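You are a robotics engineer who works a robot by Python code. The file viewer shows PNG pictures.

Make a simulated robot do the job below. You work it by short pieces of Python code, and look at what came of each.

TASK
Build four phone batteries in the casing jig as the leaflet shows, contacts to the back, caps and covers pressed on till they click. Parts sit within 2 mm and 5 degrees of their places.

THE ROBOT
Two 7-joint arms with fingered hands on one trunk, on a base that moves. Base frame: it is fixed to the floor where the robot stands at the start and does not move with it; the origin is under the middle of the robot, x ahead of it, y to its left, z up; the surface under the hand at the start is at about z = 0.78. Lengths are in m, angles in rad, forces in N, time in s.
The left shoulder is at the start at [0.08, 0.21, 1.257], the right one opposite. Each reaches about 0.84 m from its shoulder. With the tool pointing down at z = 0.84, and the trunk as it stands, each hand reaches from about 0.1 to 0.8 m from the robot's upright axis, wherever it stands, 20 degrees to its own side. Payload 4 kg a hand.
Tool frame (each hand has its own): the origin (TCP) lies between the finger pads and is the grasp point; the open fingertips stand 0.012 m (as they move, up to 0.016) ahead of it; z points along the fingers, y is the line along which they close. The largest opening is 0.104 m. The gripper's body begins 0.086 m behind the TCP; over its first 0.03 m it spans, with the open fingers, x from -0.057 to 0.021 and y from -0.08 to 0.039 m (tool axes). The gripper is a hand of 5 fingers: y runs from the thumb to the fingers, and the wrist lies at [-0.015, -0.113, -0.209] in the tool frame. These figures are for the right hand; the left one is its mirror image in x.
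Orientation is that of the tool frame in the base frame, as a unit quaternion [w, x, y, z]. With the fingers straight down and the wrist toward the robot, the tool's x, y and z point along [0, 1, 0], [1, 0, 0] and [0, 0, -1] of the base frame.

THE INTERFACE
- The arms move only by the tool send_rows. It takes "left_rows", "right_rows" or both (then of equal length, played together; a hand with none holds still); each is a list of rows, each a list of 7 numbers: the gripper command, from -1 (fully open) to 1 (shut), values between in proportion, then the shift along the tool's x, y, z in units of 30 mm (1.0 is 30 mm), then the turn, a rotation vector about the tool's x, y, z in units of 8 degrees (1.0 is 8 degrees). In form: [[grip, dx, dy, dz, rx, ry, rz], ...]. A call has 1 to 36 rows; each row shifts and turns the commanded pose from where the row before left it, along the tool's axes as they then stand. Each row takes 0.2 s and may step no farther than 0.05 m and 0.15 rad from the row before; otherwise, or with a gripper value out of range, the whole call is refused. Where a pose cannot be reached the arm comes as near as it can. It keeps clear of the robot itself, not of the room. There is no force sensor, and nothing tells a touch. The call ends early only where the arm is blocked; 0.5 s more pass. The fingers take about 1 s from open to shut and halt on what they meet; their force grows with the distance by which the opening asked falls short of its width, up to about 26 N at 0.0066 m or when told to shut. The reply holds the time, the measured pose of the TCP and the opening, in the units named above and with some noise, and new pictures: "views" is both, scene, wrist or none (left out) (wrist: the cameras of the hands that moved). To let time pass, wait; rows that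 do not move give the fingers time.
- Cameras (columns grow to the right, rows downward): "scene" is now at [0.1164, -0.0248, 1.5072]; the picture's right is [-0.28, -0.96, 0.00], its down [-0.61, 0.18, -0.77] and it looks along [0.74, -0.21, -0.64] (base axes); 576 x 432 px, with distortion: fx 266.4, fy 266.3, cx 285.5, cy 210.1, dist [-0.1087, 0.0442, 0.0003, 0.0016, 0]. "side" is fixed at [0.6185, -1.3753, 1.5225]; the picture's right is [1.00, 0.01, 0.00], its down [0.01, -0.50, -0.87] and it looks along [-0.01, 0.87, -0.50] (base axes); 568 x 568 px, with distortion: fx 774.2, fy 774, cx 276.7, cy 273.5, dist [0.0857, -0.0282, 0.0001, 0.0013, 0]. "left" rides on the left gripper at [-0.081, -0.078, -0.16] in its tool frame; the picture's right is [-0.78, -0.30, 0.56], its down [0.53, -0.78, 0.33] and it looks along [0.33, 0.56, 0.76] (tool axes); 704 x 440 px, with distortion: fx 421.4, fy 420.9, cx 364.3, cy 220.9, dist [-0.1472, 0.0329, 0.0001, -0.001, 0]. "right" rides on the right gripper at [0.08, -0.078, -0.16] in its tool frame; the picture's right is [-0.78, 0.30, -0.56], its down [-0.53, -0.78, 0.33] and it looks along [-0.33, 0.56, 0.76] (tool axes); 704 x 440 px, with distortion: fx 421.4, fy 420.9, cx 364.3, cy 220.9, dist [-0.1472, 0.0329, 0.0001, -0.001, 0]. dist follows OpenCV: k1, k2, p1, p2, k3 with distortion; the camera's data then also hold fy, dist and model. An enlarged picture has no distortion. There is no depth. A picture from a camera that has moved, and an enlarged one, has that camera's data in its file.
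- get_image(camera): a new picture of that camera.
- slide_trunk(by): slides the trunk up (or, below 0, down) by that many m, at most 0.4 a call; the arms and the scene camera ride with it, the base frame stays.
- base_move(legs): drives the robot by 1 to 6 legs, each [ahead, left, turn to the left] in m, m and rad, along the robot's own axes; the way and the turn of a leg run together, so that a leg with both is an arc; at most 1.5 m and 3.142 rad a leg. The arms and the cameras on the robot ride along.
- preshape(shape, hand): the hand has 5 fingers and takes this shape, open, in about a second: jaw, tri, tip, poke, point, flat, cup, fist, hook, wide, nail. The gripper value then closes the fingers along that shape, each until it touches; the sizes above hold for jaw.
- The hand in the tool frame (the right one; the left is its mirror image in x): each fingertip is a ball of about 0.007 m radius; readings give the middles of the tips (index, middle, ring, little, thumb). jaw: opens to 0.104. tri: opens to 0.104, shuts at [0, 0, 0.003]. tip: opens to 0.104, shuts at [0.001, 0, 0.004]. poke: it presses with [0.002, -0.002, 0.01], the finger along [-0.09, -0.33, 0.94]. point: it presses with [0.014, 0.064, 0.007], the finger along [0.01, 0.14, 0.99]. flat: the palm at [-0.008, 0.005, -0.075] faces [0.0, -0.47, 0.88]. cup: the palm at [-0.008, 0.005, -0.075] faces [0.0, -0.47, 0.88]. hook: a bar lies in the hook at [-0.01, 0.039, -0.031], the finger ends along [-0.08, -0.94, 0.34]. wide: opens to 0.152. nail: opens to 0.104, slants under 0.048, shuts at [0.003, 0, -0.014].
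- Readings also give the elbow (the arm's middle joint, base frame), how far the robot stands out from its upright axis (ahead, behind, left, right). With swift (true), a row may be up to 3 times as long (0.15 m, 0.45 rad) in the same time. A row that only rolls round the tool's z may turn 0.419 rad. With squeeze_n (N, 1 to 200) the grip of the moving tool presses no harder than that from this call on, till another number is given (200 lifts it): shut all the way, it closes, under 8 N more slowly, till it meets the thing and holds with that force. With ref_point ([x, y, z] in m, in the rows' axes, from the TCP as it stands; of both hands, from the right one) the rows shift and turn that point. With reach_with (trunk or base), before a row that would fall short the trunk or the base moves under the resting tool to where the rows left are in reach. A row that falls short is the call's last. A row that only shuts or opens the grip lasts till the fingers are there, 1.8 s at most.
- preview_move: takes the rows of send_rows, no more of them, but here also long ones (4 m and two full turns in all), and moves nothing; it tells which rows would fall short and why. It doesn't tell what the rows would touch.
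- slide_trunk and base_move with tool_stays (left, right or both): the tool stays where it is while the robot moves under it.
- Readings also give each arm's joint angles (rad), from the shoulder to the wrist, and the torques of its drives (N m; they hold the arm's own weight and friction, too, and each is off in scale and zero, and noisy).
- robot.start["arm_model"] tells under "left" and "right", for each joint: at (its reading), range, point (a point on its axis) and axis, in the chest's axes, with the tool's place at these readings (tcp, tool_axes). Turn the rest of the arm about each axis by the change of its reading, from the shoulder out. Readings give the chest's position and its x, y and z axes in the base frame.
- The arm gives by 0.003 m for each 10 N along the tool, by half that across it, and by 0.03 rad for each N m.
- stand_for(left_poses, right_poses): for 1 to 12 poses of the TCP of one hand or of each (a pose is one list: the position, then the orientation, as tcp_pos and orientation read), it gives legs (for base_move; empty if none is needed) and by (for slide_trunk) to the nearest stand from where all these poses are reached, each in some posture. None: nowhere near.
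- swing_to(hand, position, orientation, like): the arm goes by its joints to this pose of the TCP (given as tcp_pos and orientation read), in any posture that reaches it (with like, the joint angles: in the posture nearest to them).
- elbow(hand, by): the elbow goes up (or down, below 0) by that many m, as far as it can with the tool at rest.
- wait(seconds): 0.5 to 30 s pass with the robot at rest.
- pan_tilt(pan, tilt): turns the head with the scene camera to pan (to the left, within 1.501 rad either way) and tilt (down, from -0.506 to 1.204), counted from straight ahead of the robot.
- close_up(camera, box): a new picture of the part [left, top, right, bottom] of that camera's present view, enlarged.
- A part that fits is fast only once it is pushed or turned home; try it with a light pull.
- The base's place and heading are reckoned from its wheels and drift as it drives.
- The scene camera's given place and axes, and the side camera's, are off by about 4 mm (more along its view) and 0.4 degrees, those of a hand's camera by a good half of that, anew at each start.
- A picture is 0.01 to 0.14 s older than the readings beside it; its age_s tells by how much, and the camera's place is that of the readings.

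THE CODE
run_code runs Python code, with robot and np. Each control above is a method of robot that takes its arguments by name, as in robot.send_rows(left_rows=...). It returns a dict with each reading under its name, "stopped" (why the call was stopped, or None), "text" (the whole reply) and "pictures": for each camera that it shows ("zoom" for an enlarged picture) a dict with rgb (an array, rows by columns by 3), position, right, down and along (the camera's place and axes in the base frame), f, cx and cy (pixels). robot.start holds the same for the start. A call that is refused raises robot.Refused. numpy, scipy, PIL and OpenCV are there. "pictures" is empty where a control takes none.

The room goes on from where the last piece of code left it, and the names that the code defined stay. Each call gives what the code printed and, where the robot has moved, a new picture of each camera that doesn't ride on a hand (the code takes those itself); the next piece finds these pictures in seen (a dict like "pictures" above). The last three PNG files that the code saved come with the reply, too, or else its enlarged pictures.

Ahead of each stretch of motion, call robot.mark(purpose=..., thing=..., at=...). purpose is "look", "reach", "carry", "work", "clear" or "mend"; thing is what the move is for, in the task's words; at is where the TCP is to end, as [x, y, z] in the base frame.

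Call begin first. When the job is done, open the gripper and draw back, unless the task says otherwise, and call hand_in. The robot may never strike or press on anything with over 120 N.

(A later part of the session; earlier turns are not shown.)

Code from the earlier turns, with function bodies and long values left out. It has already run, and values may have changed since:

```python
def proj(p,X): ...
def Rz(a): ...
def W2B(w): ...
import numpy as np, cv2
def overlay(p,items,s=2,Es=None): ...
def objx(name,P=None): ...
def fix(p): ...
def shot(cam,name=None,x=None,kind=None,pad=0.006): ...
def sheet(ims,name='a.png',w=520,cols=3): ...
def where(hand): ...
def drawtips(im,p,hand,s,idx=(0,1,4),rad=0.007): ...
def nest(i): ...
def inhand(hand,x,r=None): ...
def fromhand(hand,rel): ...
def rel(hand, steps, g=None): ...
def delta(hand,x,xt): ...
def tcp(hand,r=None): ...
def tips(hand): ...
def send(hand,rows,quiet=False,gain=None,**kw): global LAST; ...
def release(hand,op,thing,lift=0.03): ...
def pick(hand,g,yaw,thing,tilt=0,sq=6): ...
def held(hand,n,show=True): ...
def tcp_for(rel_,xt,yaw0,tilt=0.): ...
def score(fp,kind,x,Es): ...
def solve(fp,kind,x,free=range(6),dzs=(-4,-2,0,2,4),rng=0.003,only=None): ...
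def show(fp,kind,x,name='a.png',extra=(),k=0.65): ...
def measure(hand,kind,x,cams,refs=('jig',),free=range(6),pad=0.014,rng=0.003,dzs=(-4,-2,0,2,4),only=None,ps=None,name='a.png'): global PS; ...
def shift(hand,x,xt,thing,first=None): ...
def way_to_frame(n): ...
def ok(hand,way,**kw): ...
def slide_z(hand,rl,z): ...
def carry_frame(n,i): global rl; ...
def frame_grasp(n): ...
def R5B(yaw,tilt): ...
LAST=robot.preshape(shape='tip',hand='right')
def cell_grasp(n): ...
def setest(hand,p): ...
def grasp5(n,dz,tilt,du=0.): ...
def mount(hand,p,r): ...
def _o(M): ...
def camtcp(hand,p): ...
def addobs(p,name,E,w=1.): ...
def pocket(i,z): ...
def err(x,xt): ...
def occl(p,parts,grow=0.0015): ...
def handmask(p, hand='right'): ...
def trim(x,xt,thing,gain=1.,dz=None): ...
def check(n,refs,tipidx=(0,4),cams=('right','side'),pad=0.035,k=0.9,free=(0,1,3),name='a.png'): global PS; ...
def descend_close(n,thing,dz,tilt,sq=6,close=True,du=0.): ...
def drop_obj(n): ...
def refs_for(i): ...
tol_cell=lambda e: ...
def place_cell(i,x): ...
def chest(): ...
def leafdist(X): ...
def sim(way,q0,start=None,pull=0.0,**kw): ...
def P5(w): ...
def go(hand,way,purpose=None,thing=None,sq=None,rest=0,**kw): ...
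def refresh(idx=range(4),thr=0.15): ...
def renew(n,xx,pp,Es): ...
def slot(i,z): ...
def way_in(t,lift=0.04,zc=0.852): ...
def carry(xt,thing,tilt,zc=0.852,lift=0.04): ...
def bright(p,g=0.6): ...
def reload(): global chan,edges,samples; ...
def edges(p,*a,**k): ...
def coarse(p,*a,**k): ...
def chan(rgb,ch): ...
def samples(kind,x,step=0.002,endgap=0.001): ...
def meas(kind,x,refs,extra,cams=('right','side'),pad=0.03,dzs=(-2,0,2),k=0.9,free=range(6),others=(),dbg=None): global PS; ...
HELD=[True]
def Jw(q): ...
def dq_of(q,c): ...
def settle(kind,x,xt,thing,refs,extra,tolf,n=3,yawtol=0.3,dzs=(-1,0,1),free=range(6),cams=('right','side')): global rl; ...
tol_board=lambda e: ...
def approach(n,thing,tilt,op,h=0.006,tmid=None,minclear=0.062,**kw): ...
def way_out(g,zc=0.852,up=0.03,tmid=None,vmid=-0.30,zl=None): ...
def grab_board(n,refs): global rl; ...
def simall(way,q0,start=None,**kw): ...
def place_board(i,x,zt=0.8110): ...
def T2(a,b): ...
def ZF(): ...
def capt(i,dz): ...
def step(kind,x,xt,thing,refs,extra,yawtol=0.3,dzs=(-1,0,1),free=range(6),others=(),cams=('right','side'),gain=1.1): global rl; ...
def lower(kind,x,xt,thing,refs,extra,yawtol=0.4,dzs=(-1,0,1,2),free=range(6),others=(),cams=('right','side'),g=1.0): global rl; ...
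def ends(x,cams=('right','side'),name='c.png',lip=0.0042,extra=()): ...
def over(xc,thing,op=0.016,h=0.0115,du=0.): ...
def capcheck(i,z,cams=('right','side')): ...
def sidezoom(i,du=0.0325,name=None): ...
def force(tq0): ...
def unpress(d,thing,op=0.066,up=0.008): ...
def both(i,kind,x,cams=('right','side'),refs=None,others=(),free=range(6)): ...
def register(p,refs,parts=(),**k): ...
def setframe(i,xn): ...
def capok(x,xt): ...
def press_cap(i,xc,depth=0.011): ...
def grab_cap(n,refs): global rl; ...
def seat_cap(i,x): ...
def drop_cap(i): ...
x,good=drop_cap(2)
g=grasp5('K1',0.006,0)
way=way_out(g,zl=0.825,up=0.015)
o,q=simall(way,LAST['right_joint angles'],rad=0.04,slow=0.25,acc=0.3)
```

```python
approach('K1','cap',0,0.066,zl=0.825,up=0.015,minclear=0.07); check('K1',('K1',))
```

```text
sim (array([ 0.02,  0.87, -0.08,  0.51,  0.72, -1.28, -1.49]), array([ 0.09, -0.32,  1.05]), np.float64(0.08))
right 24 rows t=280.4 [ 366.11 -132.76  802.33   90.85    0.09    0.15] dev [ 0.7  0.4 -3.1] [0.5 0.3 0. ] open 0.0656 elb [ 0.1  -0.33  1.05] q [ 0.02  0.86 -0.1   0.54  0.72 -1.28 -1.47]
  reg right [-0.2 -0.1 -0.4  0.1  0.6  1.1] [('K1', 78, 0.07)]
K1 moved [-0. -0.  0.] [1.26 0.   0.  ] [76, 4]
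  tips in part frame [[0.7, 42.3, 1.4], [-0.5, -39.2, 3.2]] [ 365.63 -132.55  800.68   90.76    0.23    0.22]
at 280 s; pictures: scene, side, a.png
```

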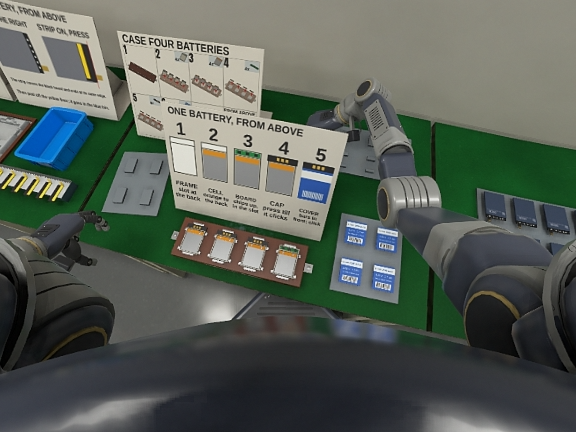

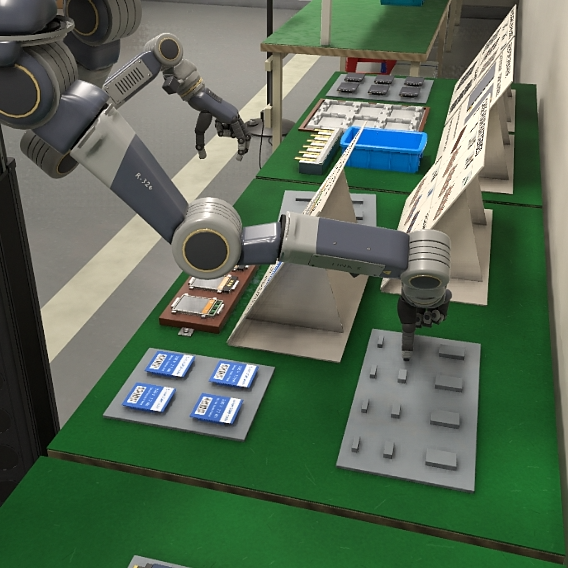

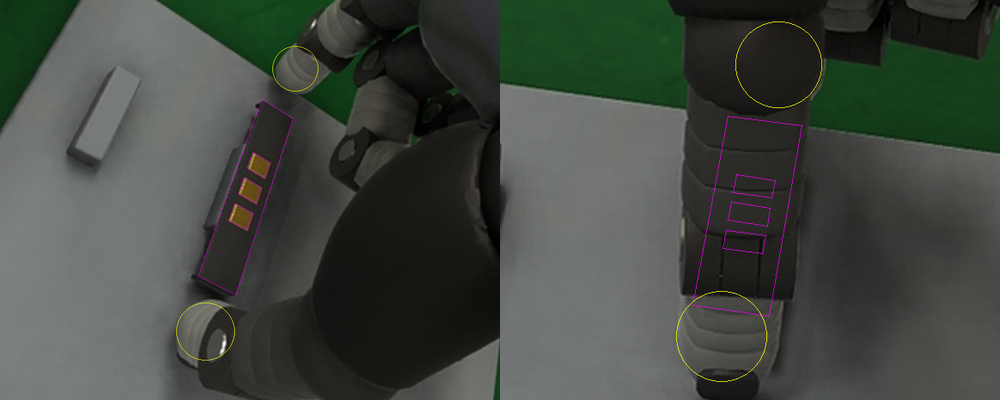

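```python
grab_cap('K1',('K1',))
```

```text
right 5 rows t=281.9 [ 365.79 -133.89  797.41   90.78    0.28    0.31] dev [ 0.4 -2.2 -0. ] [ 0.3  0.2 -0.1] open 0.0616 elb [ 0.1  -0.33  1.05] q [ 0.03  0.86 -0.1   0.53  0.72 -1.28 -1.48]
right 1 rows t=282.6 [ 365.64 -133.57  797.05   90.8     0.32    0.37] dev [-0.4  0.8 -0.9] [ 0.2  0.1 -0.1] open 0.0573 elb [ 0.1  -0.33  1.05] q [ 0.02  0.86 -0.1   0.53  0.72 -1.27 -1.48]
  reg right [-1.1  2.9 -0.6 -3.6 -0.9  0.8] [('K1', 65, 0.05)]
K1 moved [-0.   0.1  0. ] [1.26 0.   0.  ] [69]
  tips in part frame [[1.7, 37.0, -2.5], [0.1, -33.7, -1.8]] [ 366.03 -135.77  796.18   90.68    0.31    0.47]
[0.6961 1.6296 1.1564] 0.0573
Traceback (most recent call last):
  File "code148", line 2, in <module>
    grab_cap('K1',('K1',))
    ~~~~~~~~^^^^^^^^^^^^^^
  File "code142", line 7, in grab_cap
    assert 0.047<LAST['right_gripper_width']<0.054 and 0.0004<rl[1][2]<0.0042
           ^^^^^^^^^^^^^^^^^^^^^^^^^^^^^^^^^^^^^^^^^^^^^^^^^^^^^^^^^^^^^^^^^^
AssertionError
at 283 s; pictures: scene, side, b.png
```

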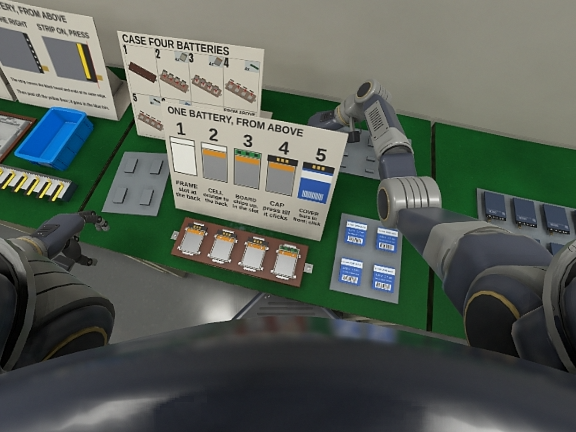

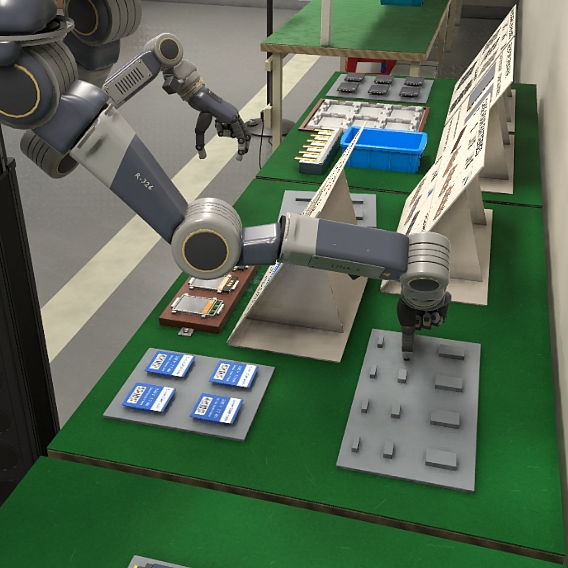

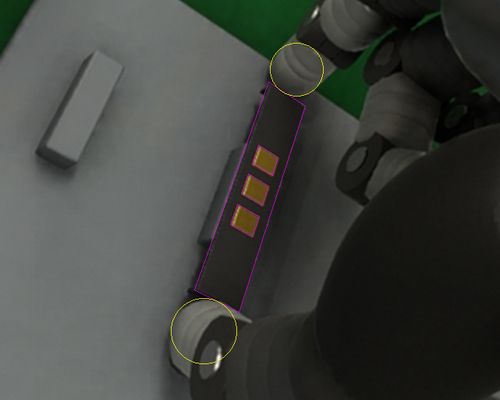

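```python
send('right',rel('right',[(0,0.0,0.0011)],g=1.)+[[1.,0,0,0,0,0,0]])
x=check('K1',('K1',),cams=('right',),free=(0,1,3),name='b.png'); x[4:]=0; rl=inhand('right',x); print(rl[1]*1000,LAST['right_gripper_width'],np.round(LAST['right_joint torques'],1))
```

```text
right 2 rows t=283.5 [ 365.64 -134.48  797.61   90.73    0.34    0.45] dev [-1.   3.2  0.8] [-0.1  0.1 -0.2] open 0.0526 elb [ 0.1  -0.33  1.05] q [ 0.02  0.86 -0.1   0.53  0.73 -1.28 -1.48]
  reg right [ 0.6 -0.6  0.3  0.7  0.8  0.1] [('K1', 45, 0.12)]
K1 moved [-0. -0.  0.] [0.99 0.   0.  ] [49]
  tips in part frame [[-0.1, 39.2, -0.7], [-0.4, -26.4, 0.9]] [ 365.15 -131.64  798.23   90.69    0.41    0.4 ]
[-0.1558 -2.5717  3.2318] 0.0526 [ 1.7 14.2  0.6  5.8  0.1 -0.1  0. ]
at 283 s; pictures: scene, side, b.png
```

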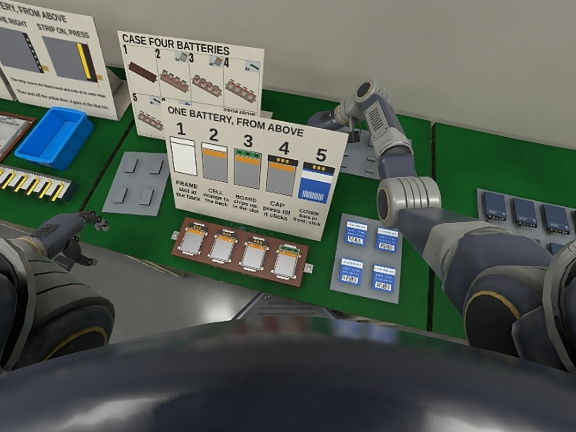

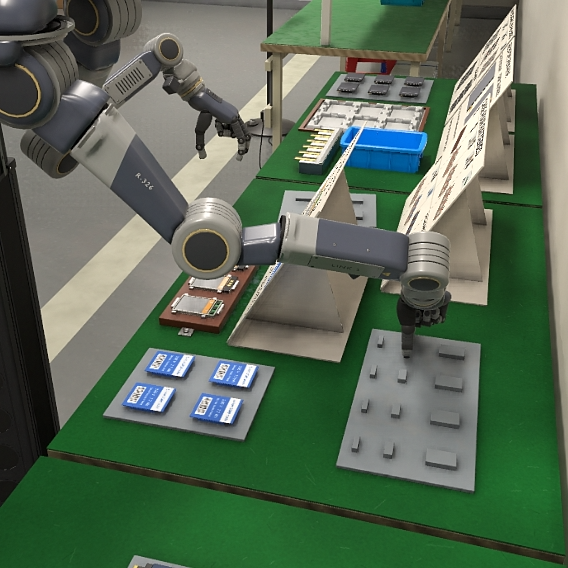

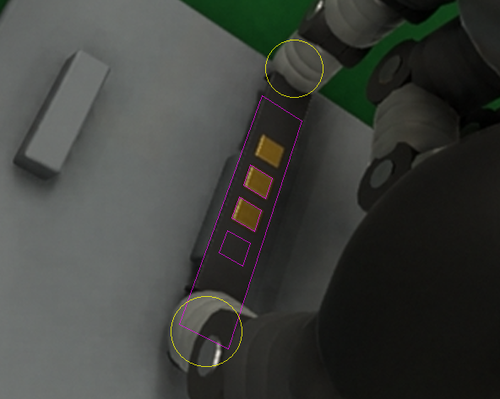

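```python
p=shot('right','K1',pad=0.02); fp=fix(p); x0=np.r_[objx('K1'),0,0]; x0[1]+=0.005
x,Es=solve([fp],'cap',x0,(0,1,3),(0,),rng=0.003); setest('right',p); t=tips('right')[[0,4]]
print(((x[:3]-objx('K1')[:3])*1000).round(1),len(Es[0]),(((t-x[:3])@Rz(x[3]))*1000).round(1).tolist(),where('right'))
rl=inhand('right',x); print(rl[1]*1000)
im=drawtips(overlay(fp,[('cap',x)],1),fp,'right',1,idx=(0,4)); im.save('b.png')
```

```text
[-0.  8.  0.] 71 [[-0.5, 31.2, -0.7], [-0.2, -34.4, 0.9]] [ 365.15 -131.64  798.23   90.66    0.45    0.37]
[-0.2406  5.4357  3.1781]
at 283 s; pictures: b.png
```

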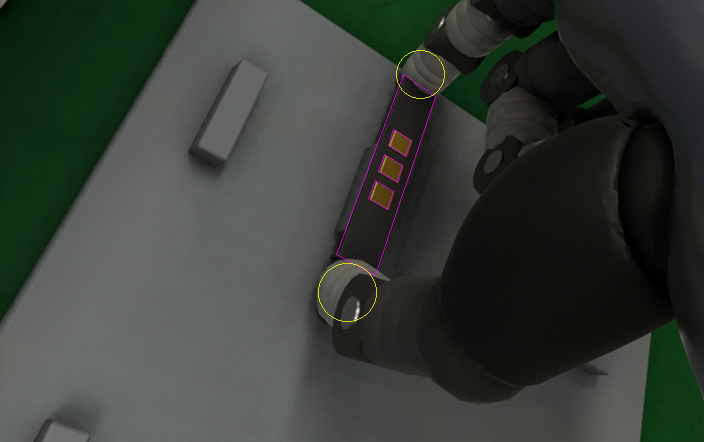

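```python
rl=(rl[0],rl[1]*[1,0.5,1])
carry(capt(3,0.0135),'cap',0,lift=0.025)
P,R=tcp('right'); m=R.T@(W2B(tips('right')[[0,4]].mean(0))-P); print(m*1000,LAST['right_gripper_width']); rl=(rl[0],np.array([m[0],m[1]+0.0014,0.003]))
x=meas('cap',fromhand('right',rl),refs_for(3),('N3',),dzs=(-2,-1,0,1,2)); rl=inhand('right',x); err(x,capt(3,0.0135))
```

```text
sim (array([ 0.32, -0.32, -0.58,  1.94,  0.41, -1.39, -1.14]), array([-0.22, -0.37,  0.98]), np.float64(0.079))
right 22 rows t=289.0 [  28.57 -130.43  816.76   89.97   -0.03   -0.07] dev [ 0.6 -2.9 -2.5] [-0.2 -0.1  0.1] open 0.0512 elb [-0.22 -0.37  0.98] q [ 0.3  -0.32 -0.55  1.95  0.42 -1.39 -1.15]
[-0.65  2.65  2.7 ] 0.0512
  reg right [-0.5  1.3 -1.1  0.9  0.4  0.9] [('N2', 41, 0.05), ('N3', 215, 0.04), ('jig', 67, 0.11)]
cap u v z [  28.66 -127.91  815.47] yaw,tilts [-0.05  0.14 -2.94] [('right', 74, 0.04), ('side', 62, 0.1)]
  in hand [-0.5  3.6  2.6] tips z [814.8 815.9]
  off (u v z yaw) [ 0.29 -2.26  0.12  0.15]
at 289 s; pictures: scene, side, a.png
```

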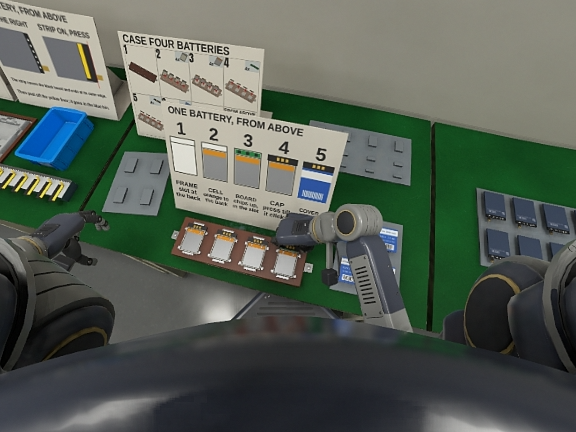

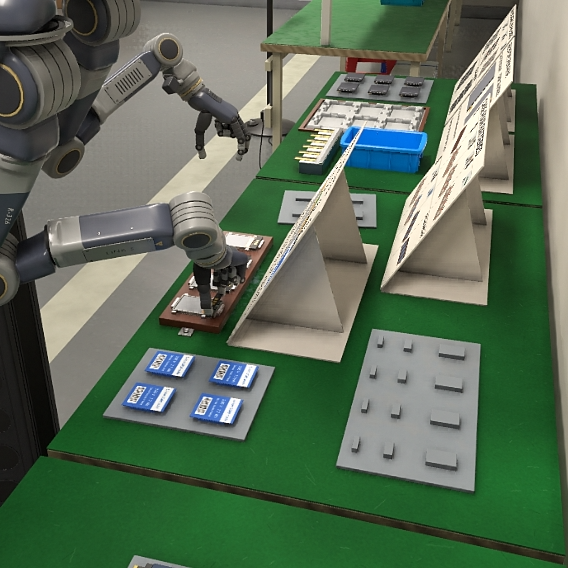

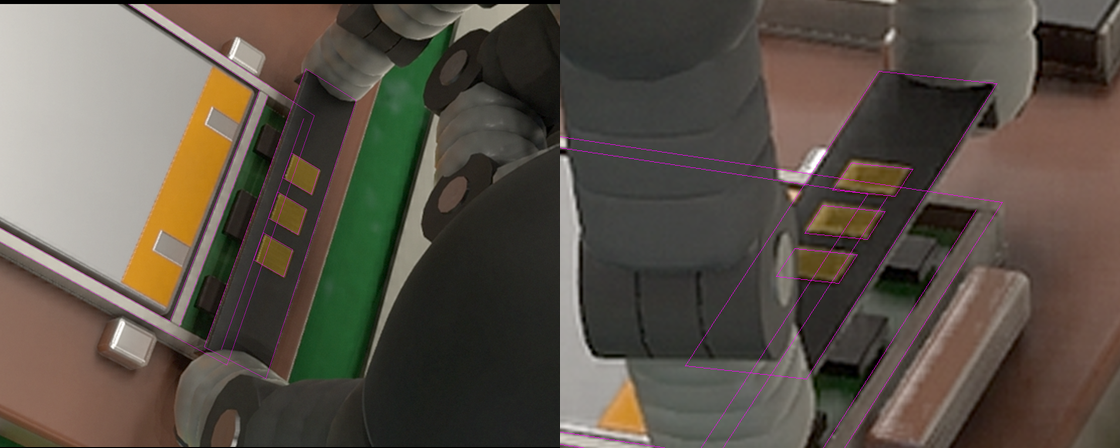

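```python
x,good=seat_cap(3,x); print(good)
```

```text
reg right [ 0.6  0.7 -0.6  1.1  1.7 -0.6] [('N2', 40, 0.03), ('N3', 189, 0.03), ('jig', 66, 0.1)]
cap u v z [  28.49 -125.58  806.34] yaw,tilts [ 0.27  0.56 -2.59] [('right', 75, 0.04), ('side', 62, 0.2)]
  in hand [-0.6  3.6  2.7] tips z [805.9 806.9]
  off (u v z yaw) [ 0.12  0.07 -1.    0.47]
  tq [-0.2  0.  -1.1  5.7  0.7  0.4  0. ]
  reg right [ 1.  -0.9  0.8  0.4  0.2 -1.8] [('N2', 35, 0.05), ('N3', 165, 0.03), ('jig', 79, 0.07)]
cap u v z [  28.17 -125.88  805.52] yaw,tilts [ 0.14 -0.2  -2.21] [('right', 71, 0.09), ('side', 64, 0.07)]
  in hand [-0.2  3.3  2.1] tips z [804.4 805.3]
  off (u v z yaw) [-0.19 -0.24  0.67  0.34]
  tq [ 0.6 -0.2 -0.4  5.3  0.6  0.2 -0. ]
True
at 291 s; pictures: scene, side, a.png, c.png
```

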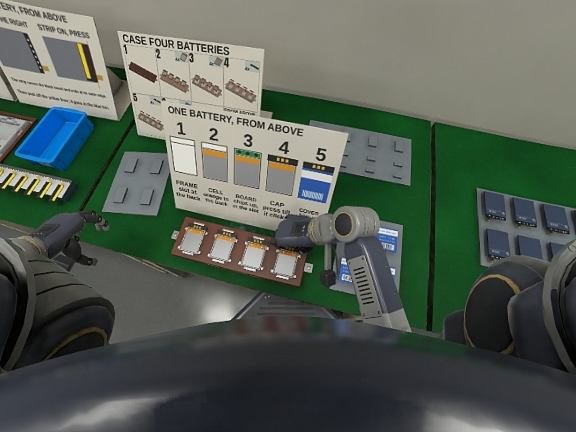

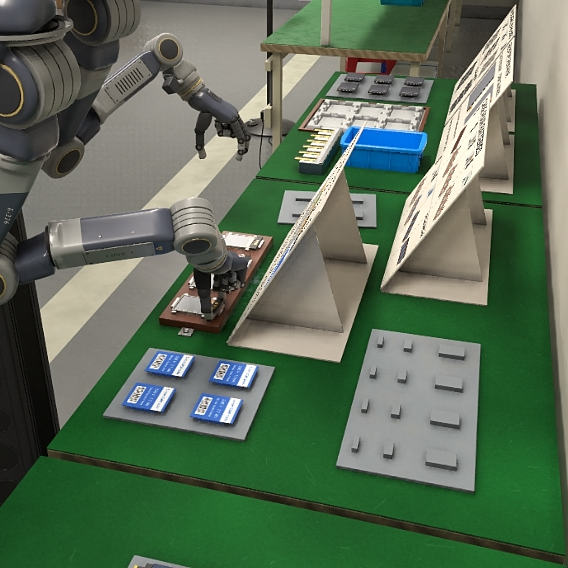

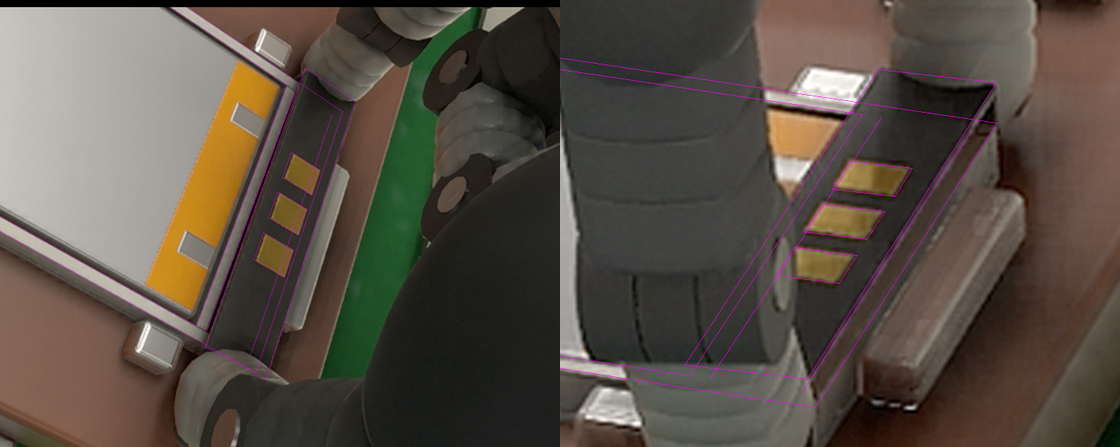

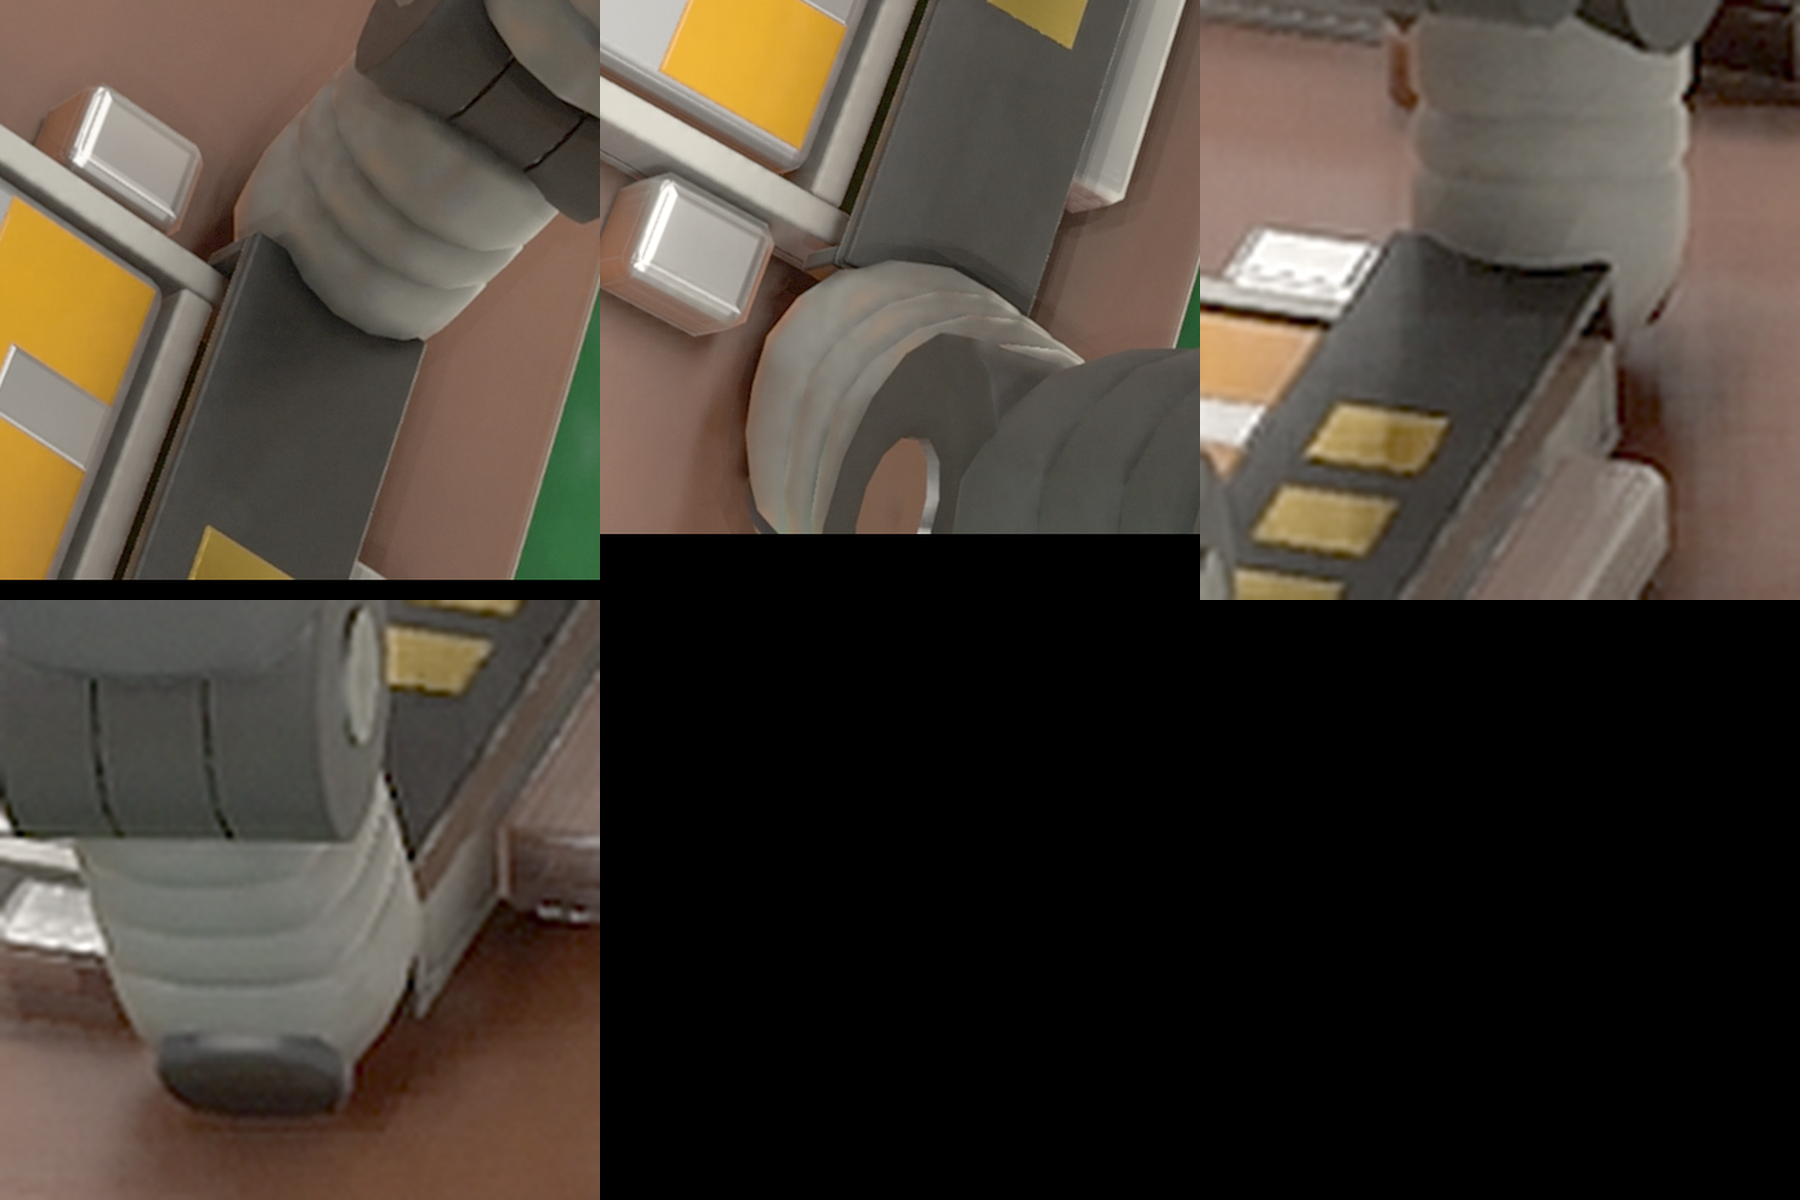

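```python
def drop_cap(i,op=0.063):
    release('right',op,'cap',lift=0.0); HELD[0]=False
    xn,x,_,_=both(i,'cap',np.r_[capt(i,0.0024),0,0]); setframe(i,xn); err(x,capt(i,0.0)); e=(x[:3]-capt(i,0)[:3])*1000
    return x,(abs(e[0])<0.9 and abs(e[1])<0.7 and 1.8<e[2]<3.1 and abs(np.degrees(x[4]))<1.3)
x,good=drop_cap(3,0.071)
if good: y=press_cap(3,x,depth=0.010)
```

```text
right 1 rows t=292.1 [  28.01 -130.05  807.38   89.98   -0.1    -0.25] dev [ 0.2 -2.  -0.5] [0.  0.  0.1] open 0.0698 elb [-0.22 -0.37  0.98] q [ 0.3  -0.32 -0.55  1.92  0.42 -1.36 -1.17]
  reg right [ 0.8 -0.7  1.  -1.9  0.1 -0.2] [('N2', 158, 0.04), ('jig', 136, 0.07)]
N3 shift [-0.07 -0.16  0.  ] -0.42 (406, 0.087)
cap in frame [32.51  0.2   1.91] [ 0.55  0.26 -0.78] [76, 73]
  off (u v z yaw) [0.01 0.2  1.91 0.55]
  reg right [ 0.7  0.4  0.5 -0.7  0.4 -1.9] [('N2', 43, 0.03), ('N3', 166, 0.03), ('jig', 79, 0.06)]
cap u v z [  28.35 -126.08  803.76] yaw,tilts [-0.49  0.66  0.23] [('right', 63, 0.06), ('side', 48, 0.12)]
  in hand [ 1.  -1.3 14.1] tips z [814.1 815.2]
  off (u v z yaw) [ 0.06 -0.03  1.92  0.14]
  tips in cap frame [[0.0, 18.4, 10.3], [1.4, -20.5, 11.4]] tq [-0.1 -0.1 -0.7  5.5  0.7  0.4 -0. ]
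  force [  2.    3.6 -21.5]
right 3 rows t=296.7 [  28.79 -123.95  828.2    89.94   -0.17   -0.25] dev [ 0.4 -0.6 -4.3] [-0. -0.  0.] open 0.0659 elb [-0.21 -0.37  0.97] q [ 0.32 -0.3  -0.6   1.96  0.4  -1.4  -1.1 ]
  reg right [ 0.1  0.3  0.8 -2.1  0.1 -1.4] [('N2', 162, 0.05), ('jig', 139, 0.08)]
N3 shift [-0.25  0.63  0.  ] 0.79 (396, 0.085)
cap in frame [32.42  0.21  1.04] [ 0.61 -0.01  1.21] [74, 71]
at 297 s; pictures: scene, side, a.png, c.png
```

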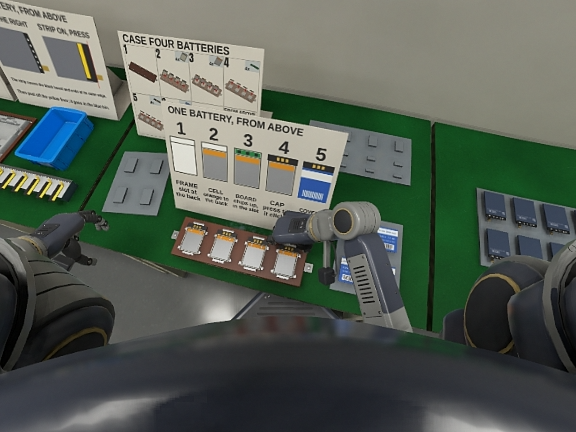

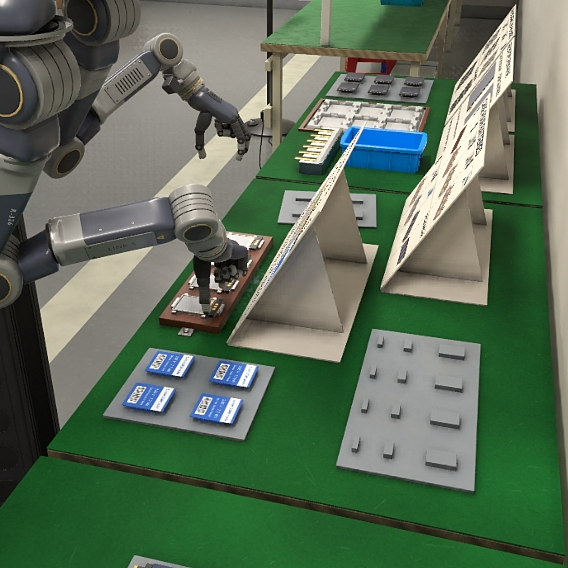

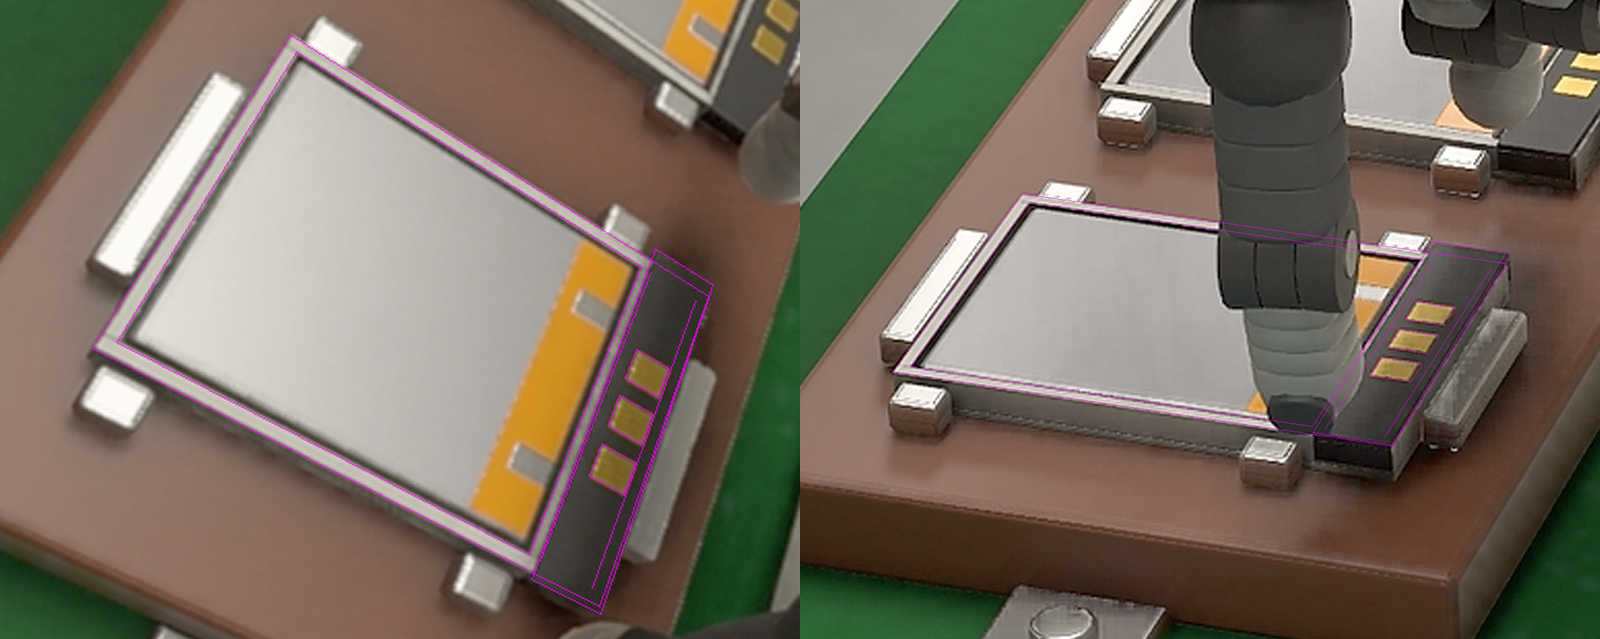

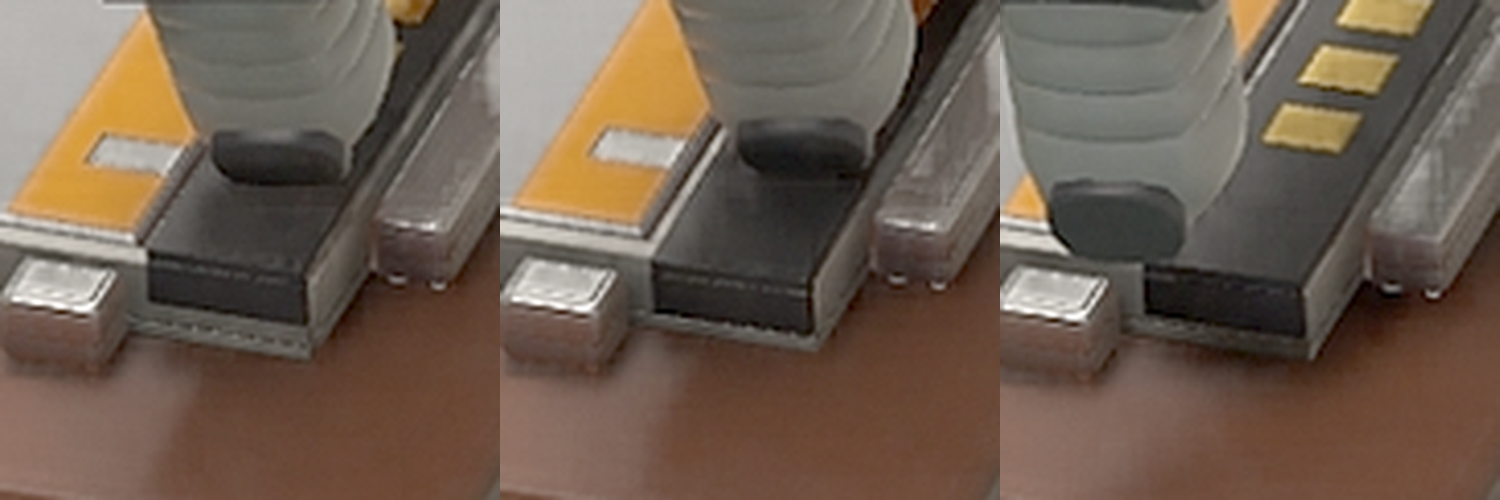

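```python
for n in ('V1','V2','V3','V4'):
    g=grasp5(n,0.006,0); way=way_out(g,up=0.015); print(n,ok('right',way,rad=0.04,slow=0.25,acc=0.3),sim(way,LAST['right_joint angles']))
print([np.round(j['range'],2).tolist() for j in robot.start['arm_model']['right']['joints']] if 'joints' in robot.start['arm_model']['right'] else robot.start['arm_model']['right'].keys())
ims=[]
for n in ('V1','V2','V3','V4'):
    p=fix(shot('side',n,pad=0.004)); im=overlay(bright(p,0.8),[('cover',objx(n))],2); c=proj(p,W2B(objx(n)[None,:3]))[0]*2; ims.append(im.crop((c[0]-420,c[1]-300,c[0]+420,c[1]+300)))
sheet(ims,'a.png',w=600)
```

```text
V1 (9, 'every row is in reach') (array([ 0.46, -0.46,  0.01,  2.02,  0.63, -1.71, -1.77]), array([-0.26, -0.33,  1.  ]), np.float64(0.163))
V2 (11, 'every row is in reach') (array([ 0.48, -0.33,  0.33,  1.93,  0.68, -1.94, -2.01]), array([-0.23, -0.33,  0.98]), np.float64(0.163))
V3 (11, 'every row is in reach') (array([ 0.47, -0.08, -0.09,  1.76,  0.64, -1.76, -1.62]), array([-0.16, -0.36,  0.96]), np.float64(0.163))
V4 (12, 'every row is in reach') (array([ 0.56,  0.01,  0.12,  1.68,  0.62, -1.94, -1.87]), array([-0.13, -0.36,  0.96]), np.float64(0.163))
dict_keys(['at', 'range', 'point', 'axis', 'slides', 'tcp', 'tool_axes'])
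at 297 s; pictures: scene, side, a.png
```

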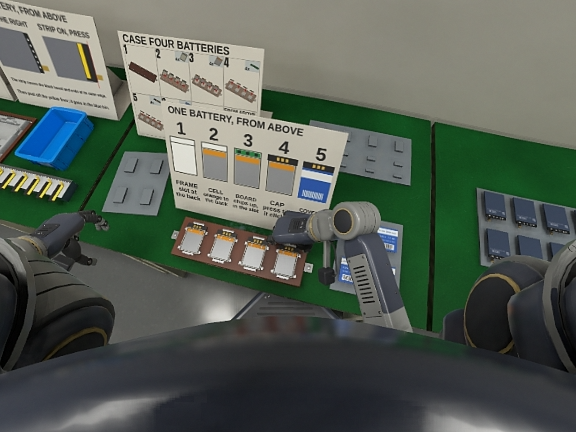

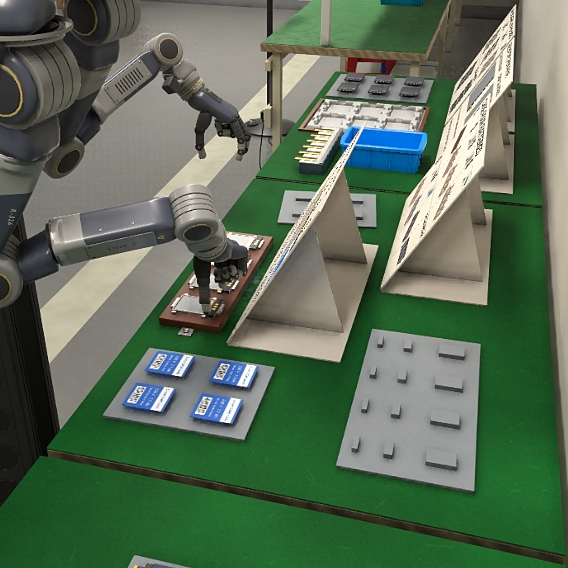

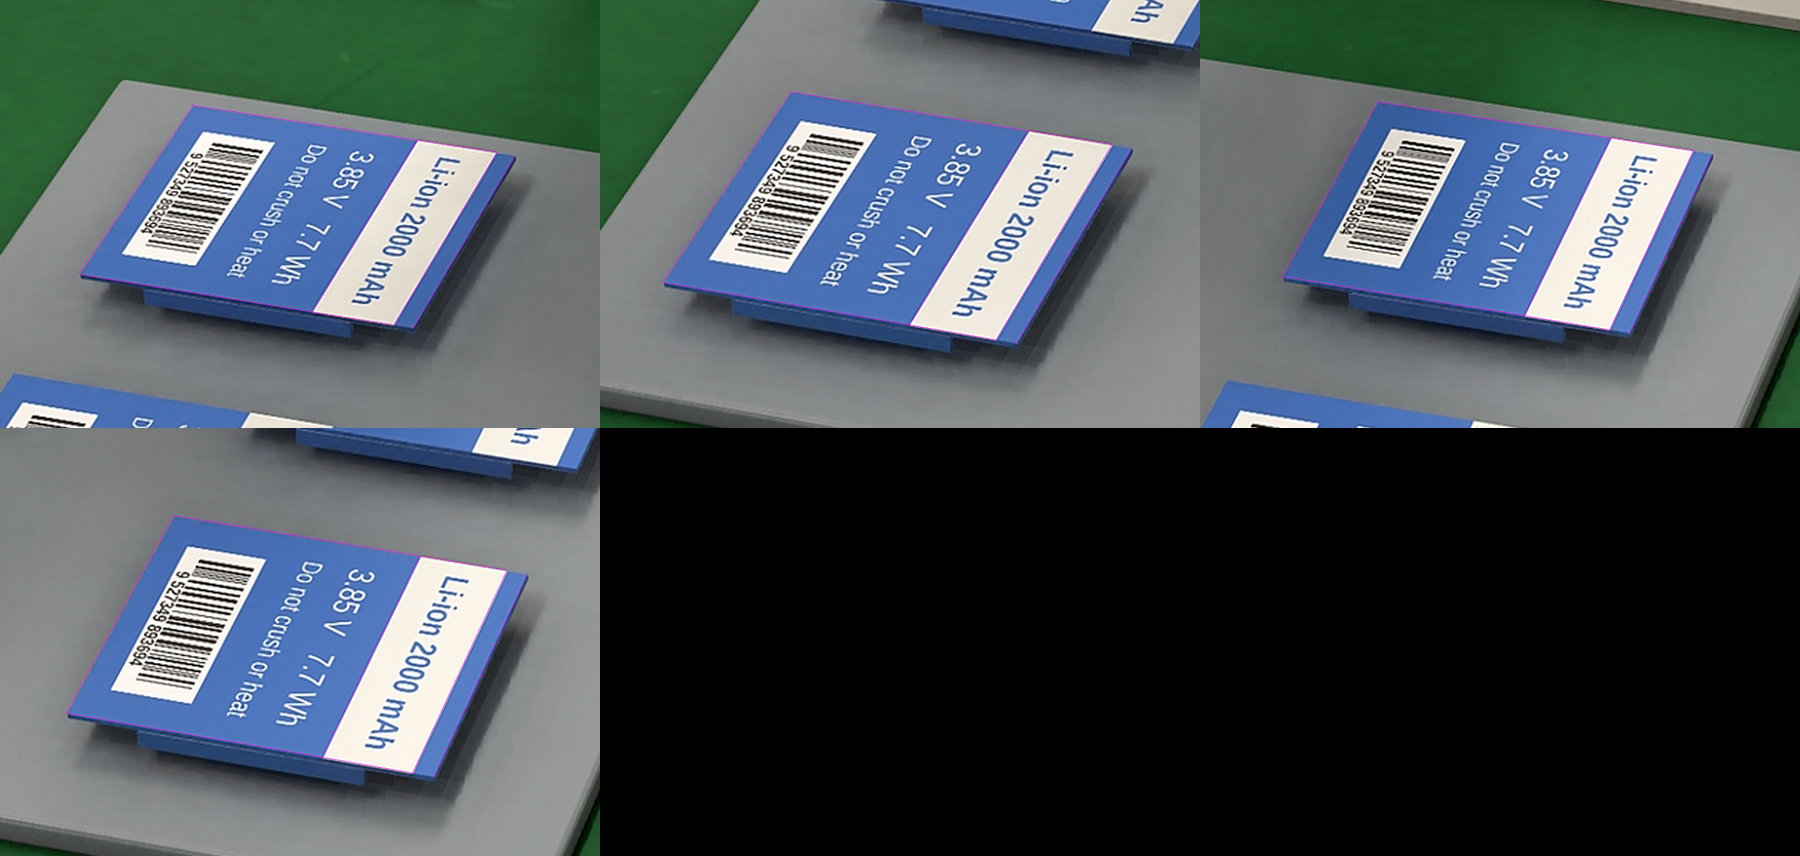

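```python
print(np.round(robot.start['arm_model']['right']['range'],2).tolist())
approach('V1','cover',0,0.066,up=0.012,zl=0.832); check('V1',('V1',),k=1.0)
```

```text
[[-1.87, 1.87], [-1.15, 2.16], [-2.57, 2.57], [0.03, 2.57], [-2.86, 2.86], [-2.01, 2.01], [-3.0, 3.0]]
sim (array([ 0.45, -0.46,  0.01,  2.02,  0.64, -1.71, -1.77]), array([-0.26, -0.34,  1.  ]), np.float64(0.163))
right 11 rows t=299.0 [  10.06 -289.34  803.66   90.87   -0.14    0.02] dev [-1.1  0.5 -1.5] [ 0.1 -0.5  0. ] open 0.0677 elb [-0.27 -0.34  1.  ] q [ 0.42 -0.48  0.03  2.02  0.65 -1.69 -1.78]
  reg right [ 0.3  0.5 -0.  -0.6  0.  -0.4] [('V1', 98, 0.02)]
V1 moved [0. 0. 0.] [0.91 0.   0.  ] [125, 134]
  tips in part frame [[-0.1, 42.2, 3.6], [-0.1, -39.7, 3.7]] [  10.56 -289.49  802.43   90.87   -0.28    0.02]
at 299 s; pictures: scene, side, a.png
```

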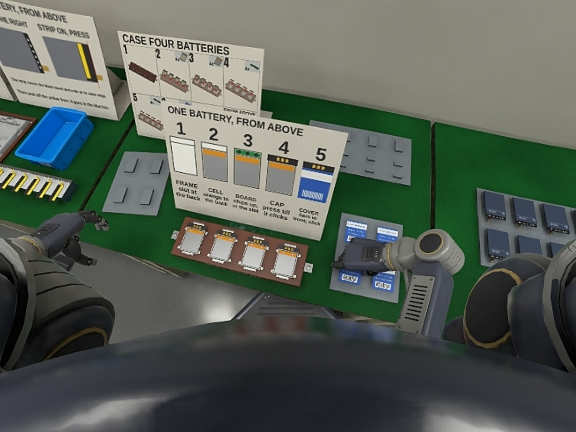

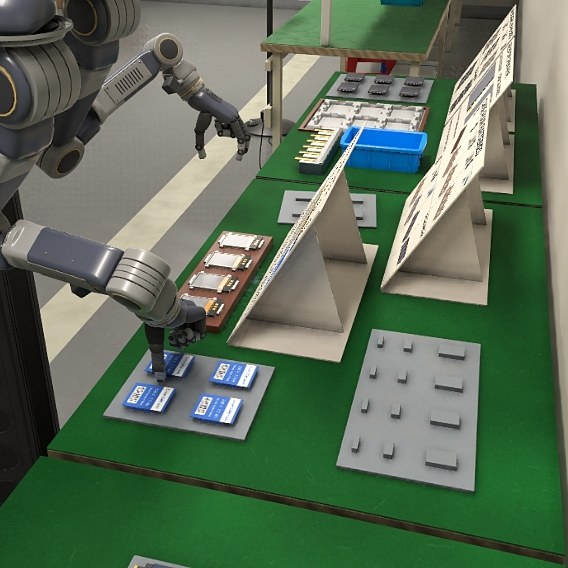

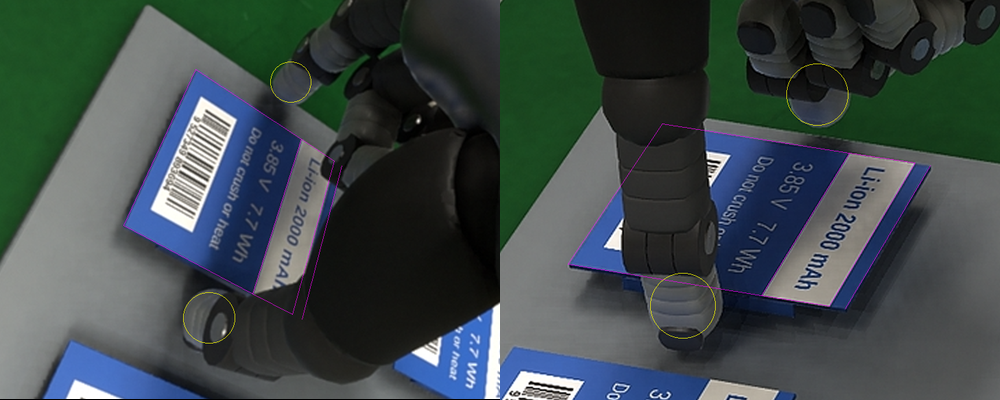

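```python
def grab_cover(n,refs):
    global rl
    descend_close(n,'cover',-0.0009,0,sq=6)
    if LAST['right_gripper_width']>0.0535: send('right',rel('right',[(0,0,0.0006)],g=1.)+[[1.,0,0,0,0,0,0]])
    x=check(n,refs,cams=('right','side'),free=range(6),name='b.png',k=1.1); rl=inhand('right',x); print(rl[1]*1000,LAST['right_gripper_width']); HELD[0]=True
    assert 0.047<LAST['right_gripper_width']<0.054 and 0.0004<rl[1][2]<0.0042
grab_cover('V1',('V2','V3','V1'))
```

```text
right 5 rows t=301.3 [  11.09 -289.98  798.53   90.86   -0.34    0.03] dev [ 0.6 -0.7  1.8] [ 0.  -0.2  0. ] open 0.0491 elb [-0.26 -0.34  1.  ] q [ 0.42 -0.47  0.04  2.01  0.65 -1.68 -1.78]
  reg right [ 0.1 -0.  -0.5  1.8 -1.6 -3.2] [('V2', 38, 0.05), ('V3', 62, 0.04), ('V1', 63, 0.14)]
V1 moved [-0.  -1.7  0.2] [ 0.86  1.26 -0.12] [107, 130]
  tips in part frame [[0.3, 32.9, 0.4], [-0.1, -32.8, 1.5]] [  11.07 -290.45  799.77   90.93   -0.34    0.04]
[ 0.6082 -2.1508  4.3938] 0.0491
Traceback (most recent call last):
  File "code156", line 8, in <module>
    grab_cover('V1',('V2','V3','V1'))
    ~~~~~~~~~~^^^^^^^^^^^^^^^^^^^^^^^
  File "code156", line 7, in grab_cover
    assert 0.047<LAST['right_gripper_width']<0.054 and 0.0004<rl[1][2]<0.0042
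           ^^^^^^^^^^^^^^^^^^^^^^^^^^^^^^^^^^^^^^^^^^^^^^^^^^^^^^^^^^^^^^^^^^
AssertionError
at 301 s; pictures: scene, side, b.png
```

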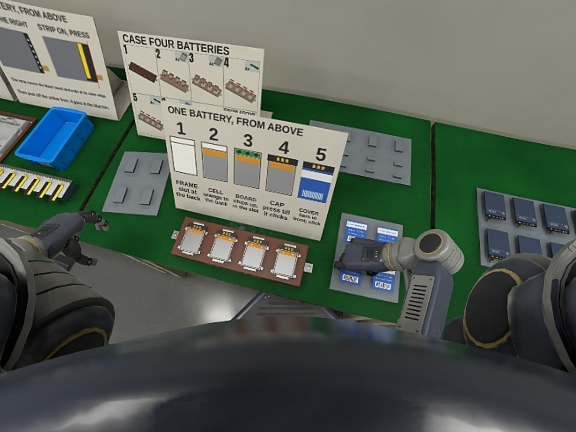

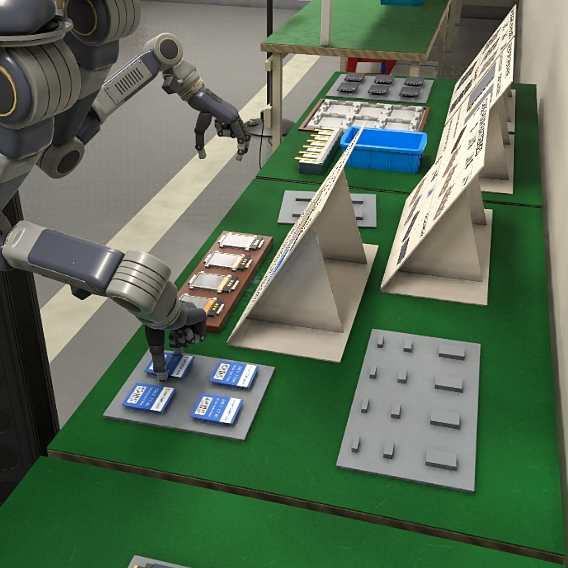

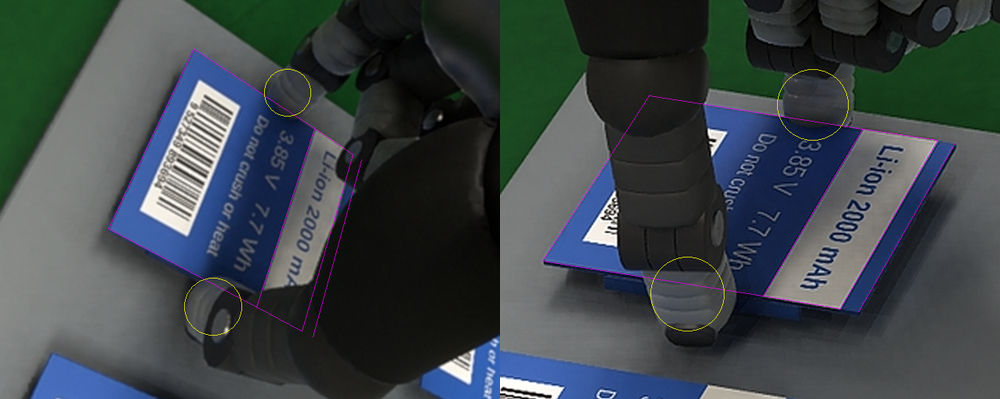

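```python
for k in range(2):
    ps=[shot('right','V1',pad=0.07),shot('side','V1',pad=0.01)]; register(ps[0],('V2','V3'),[('cover',np.r_[objx('V1'),0,0])]); fp=[fix(p) for p in ps]
    x,Es=solve(fp,'cover',objx('V1'),range(6),(0,)); setest('right',ps[0]); t=tips('right')[[0,4]]
    print(((x[:3]-objx('V1')[:3])*1000).round(1),np.degrees(x[3:]).round(2),(((t-x[:3])@Rz(x[3]))*1000).round(1).tolist(),where('right')); rl=inhand('right',x); print(rl[1]*1000)
```

```text
reg right [ 0.   0.1 -0.5  2.3 -1.2 -3.2] [('V2', 38, 0.05), ('V3', 65, 0.03)]
[-0.  -1.8  0.2] [ 0.85  1.24 -0.1 ] [[0.3, 32.9, 0.3], [0.0, -32.8, 1.5]] [  11.1  -290.44  799.79   90.98   -0.35    0.03]
[ 0.6547 -2.2339  4.3351]
  reg right [ 0.   0.1 -0.5  2.3 -1.3 -3.2] [('V2', 38, 0.05), ('V3', 65, 0.03)]
[-0.  -1.8  0.2] [ 0.86  1.23 -0.09] [[0.3, 32.9, 0.3], [0.0, -32.8, 1.5]] [  11.1  -290.44  799.78   91.01   -0.35    0.03]
[ 0.6583 -2.2287  4.3359]
at 301 s; pictures: 1377_zoom.png, 1379_zoom.png, 1381_zoom.png
```

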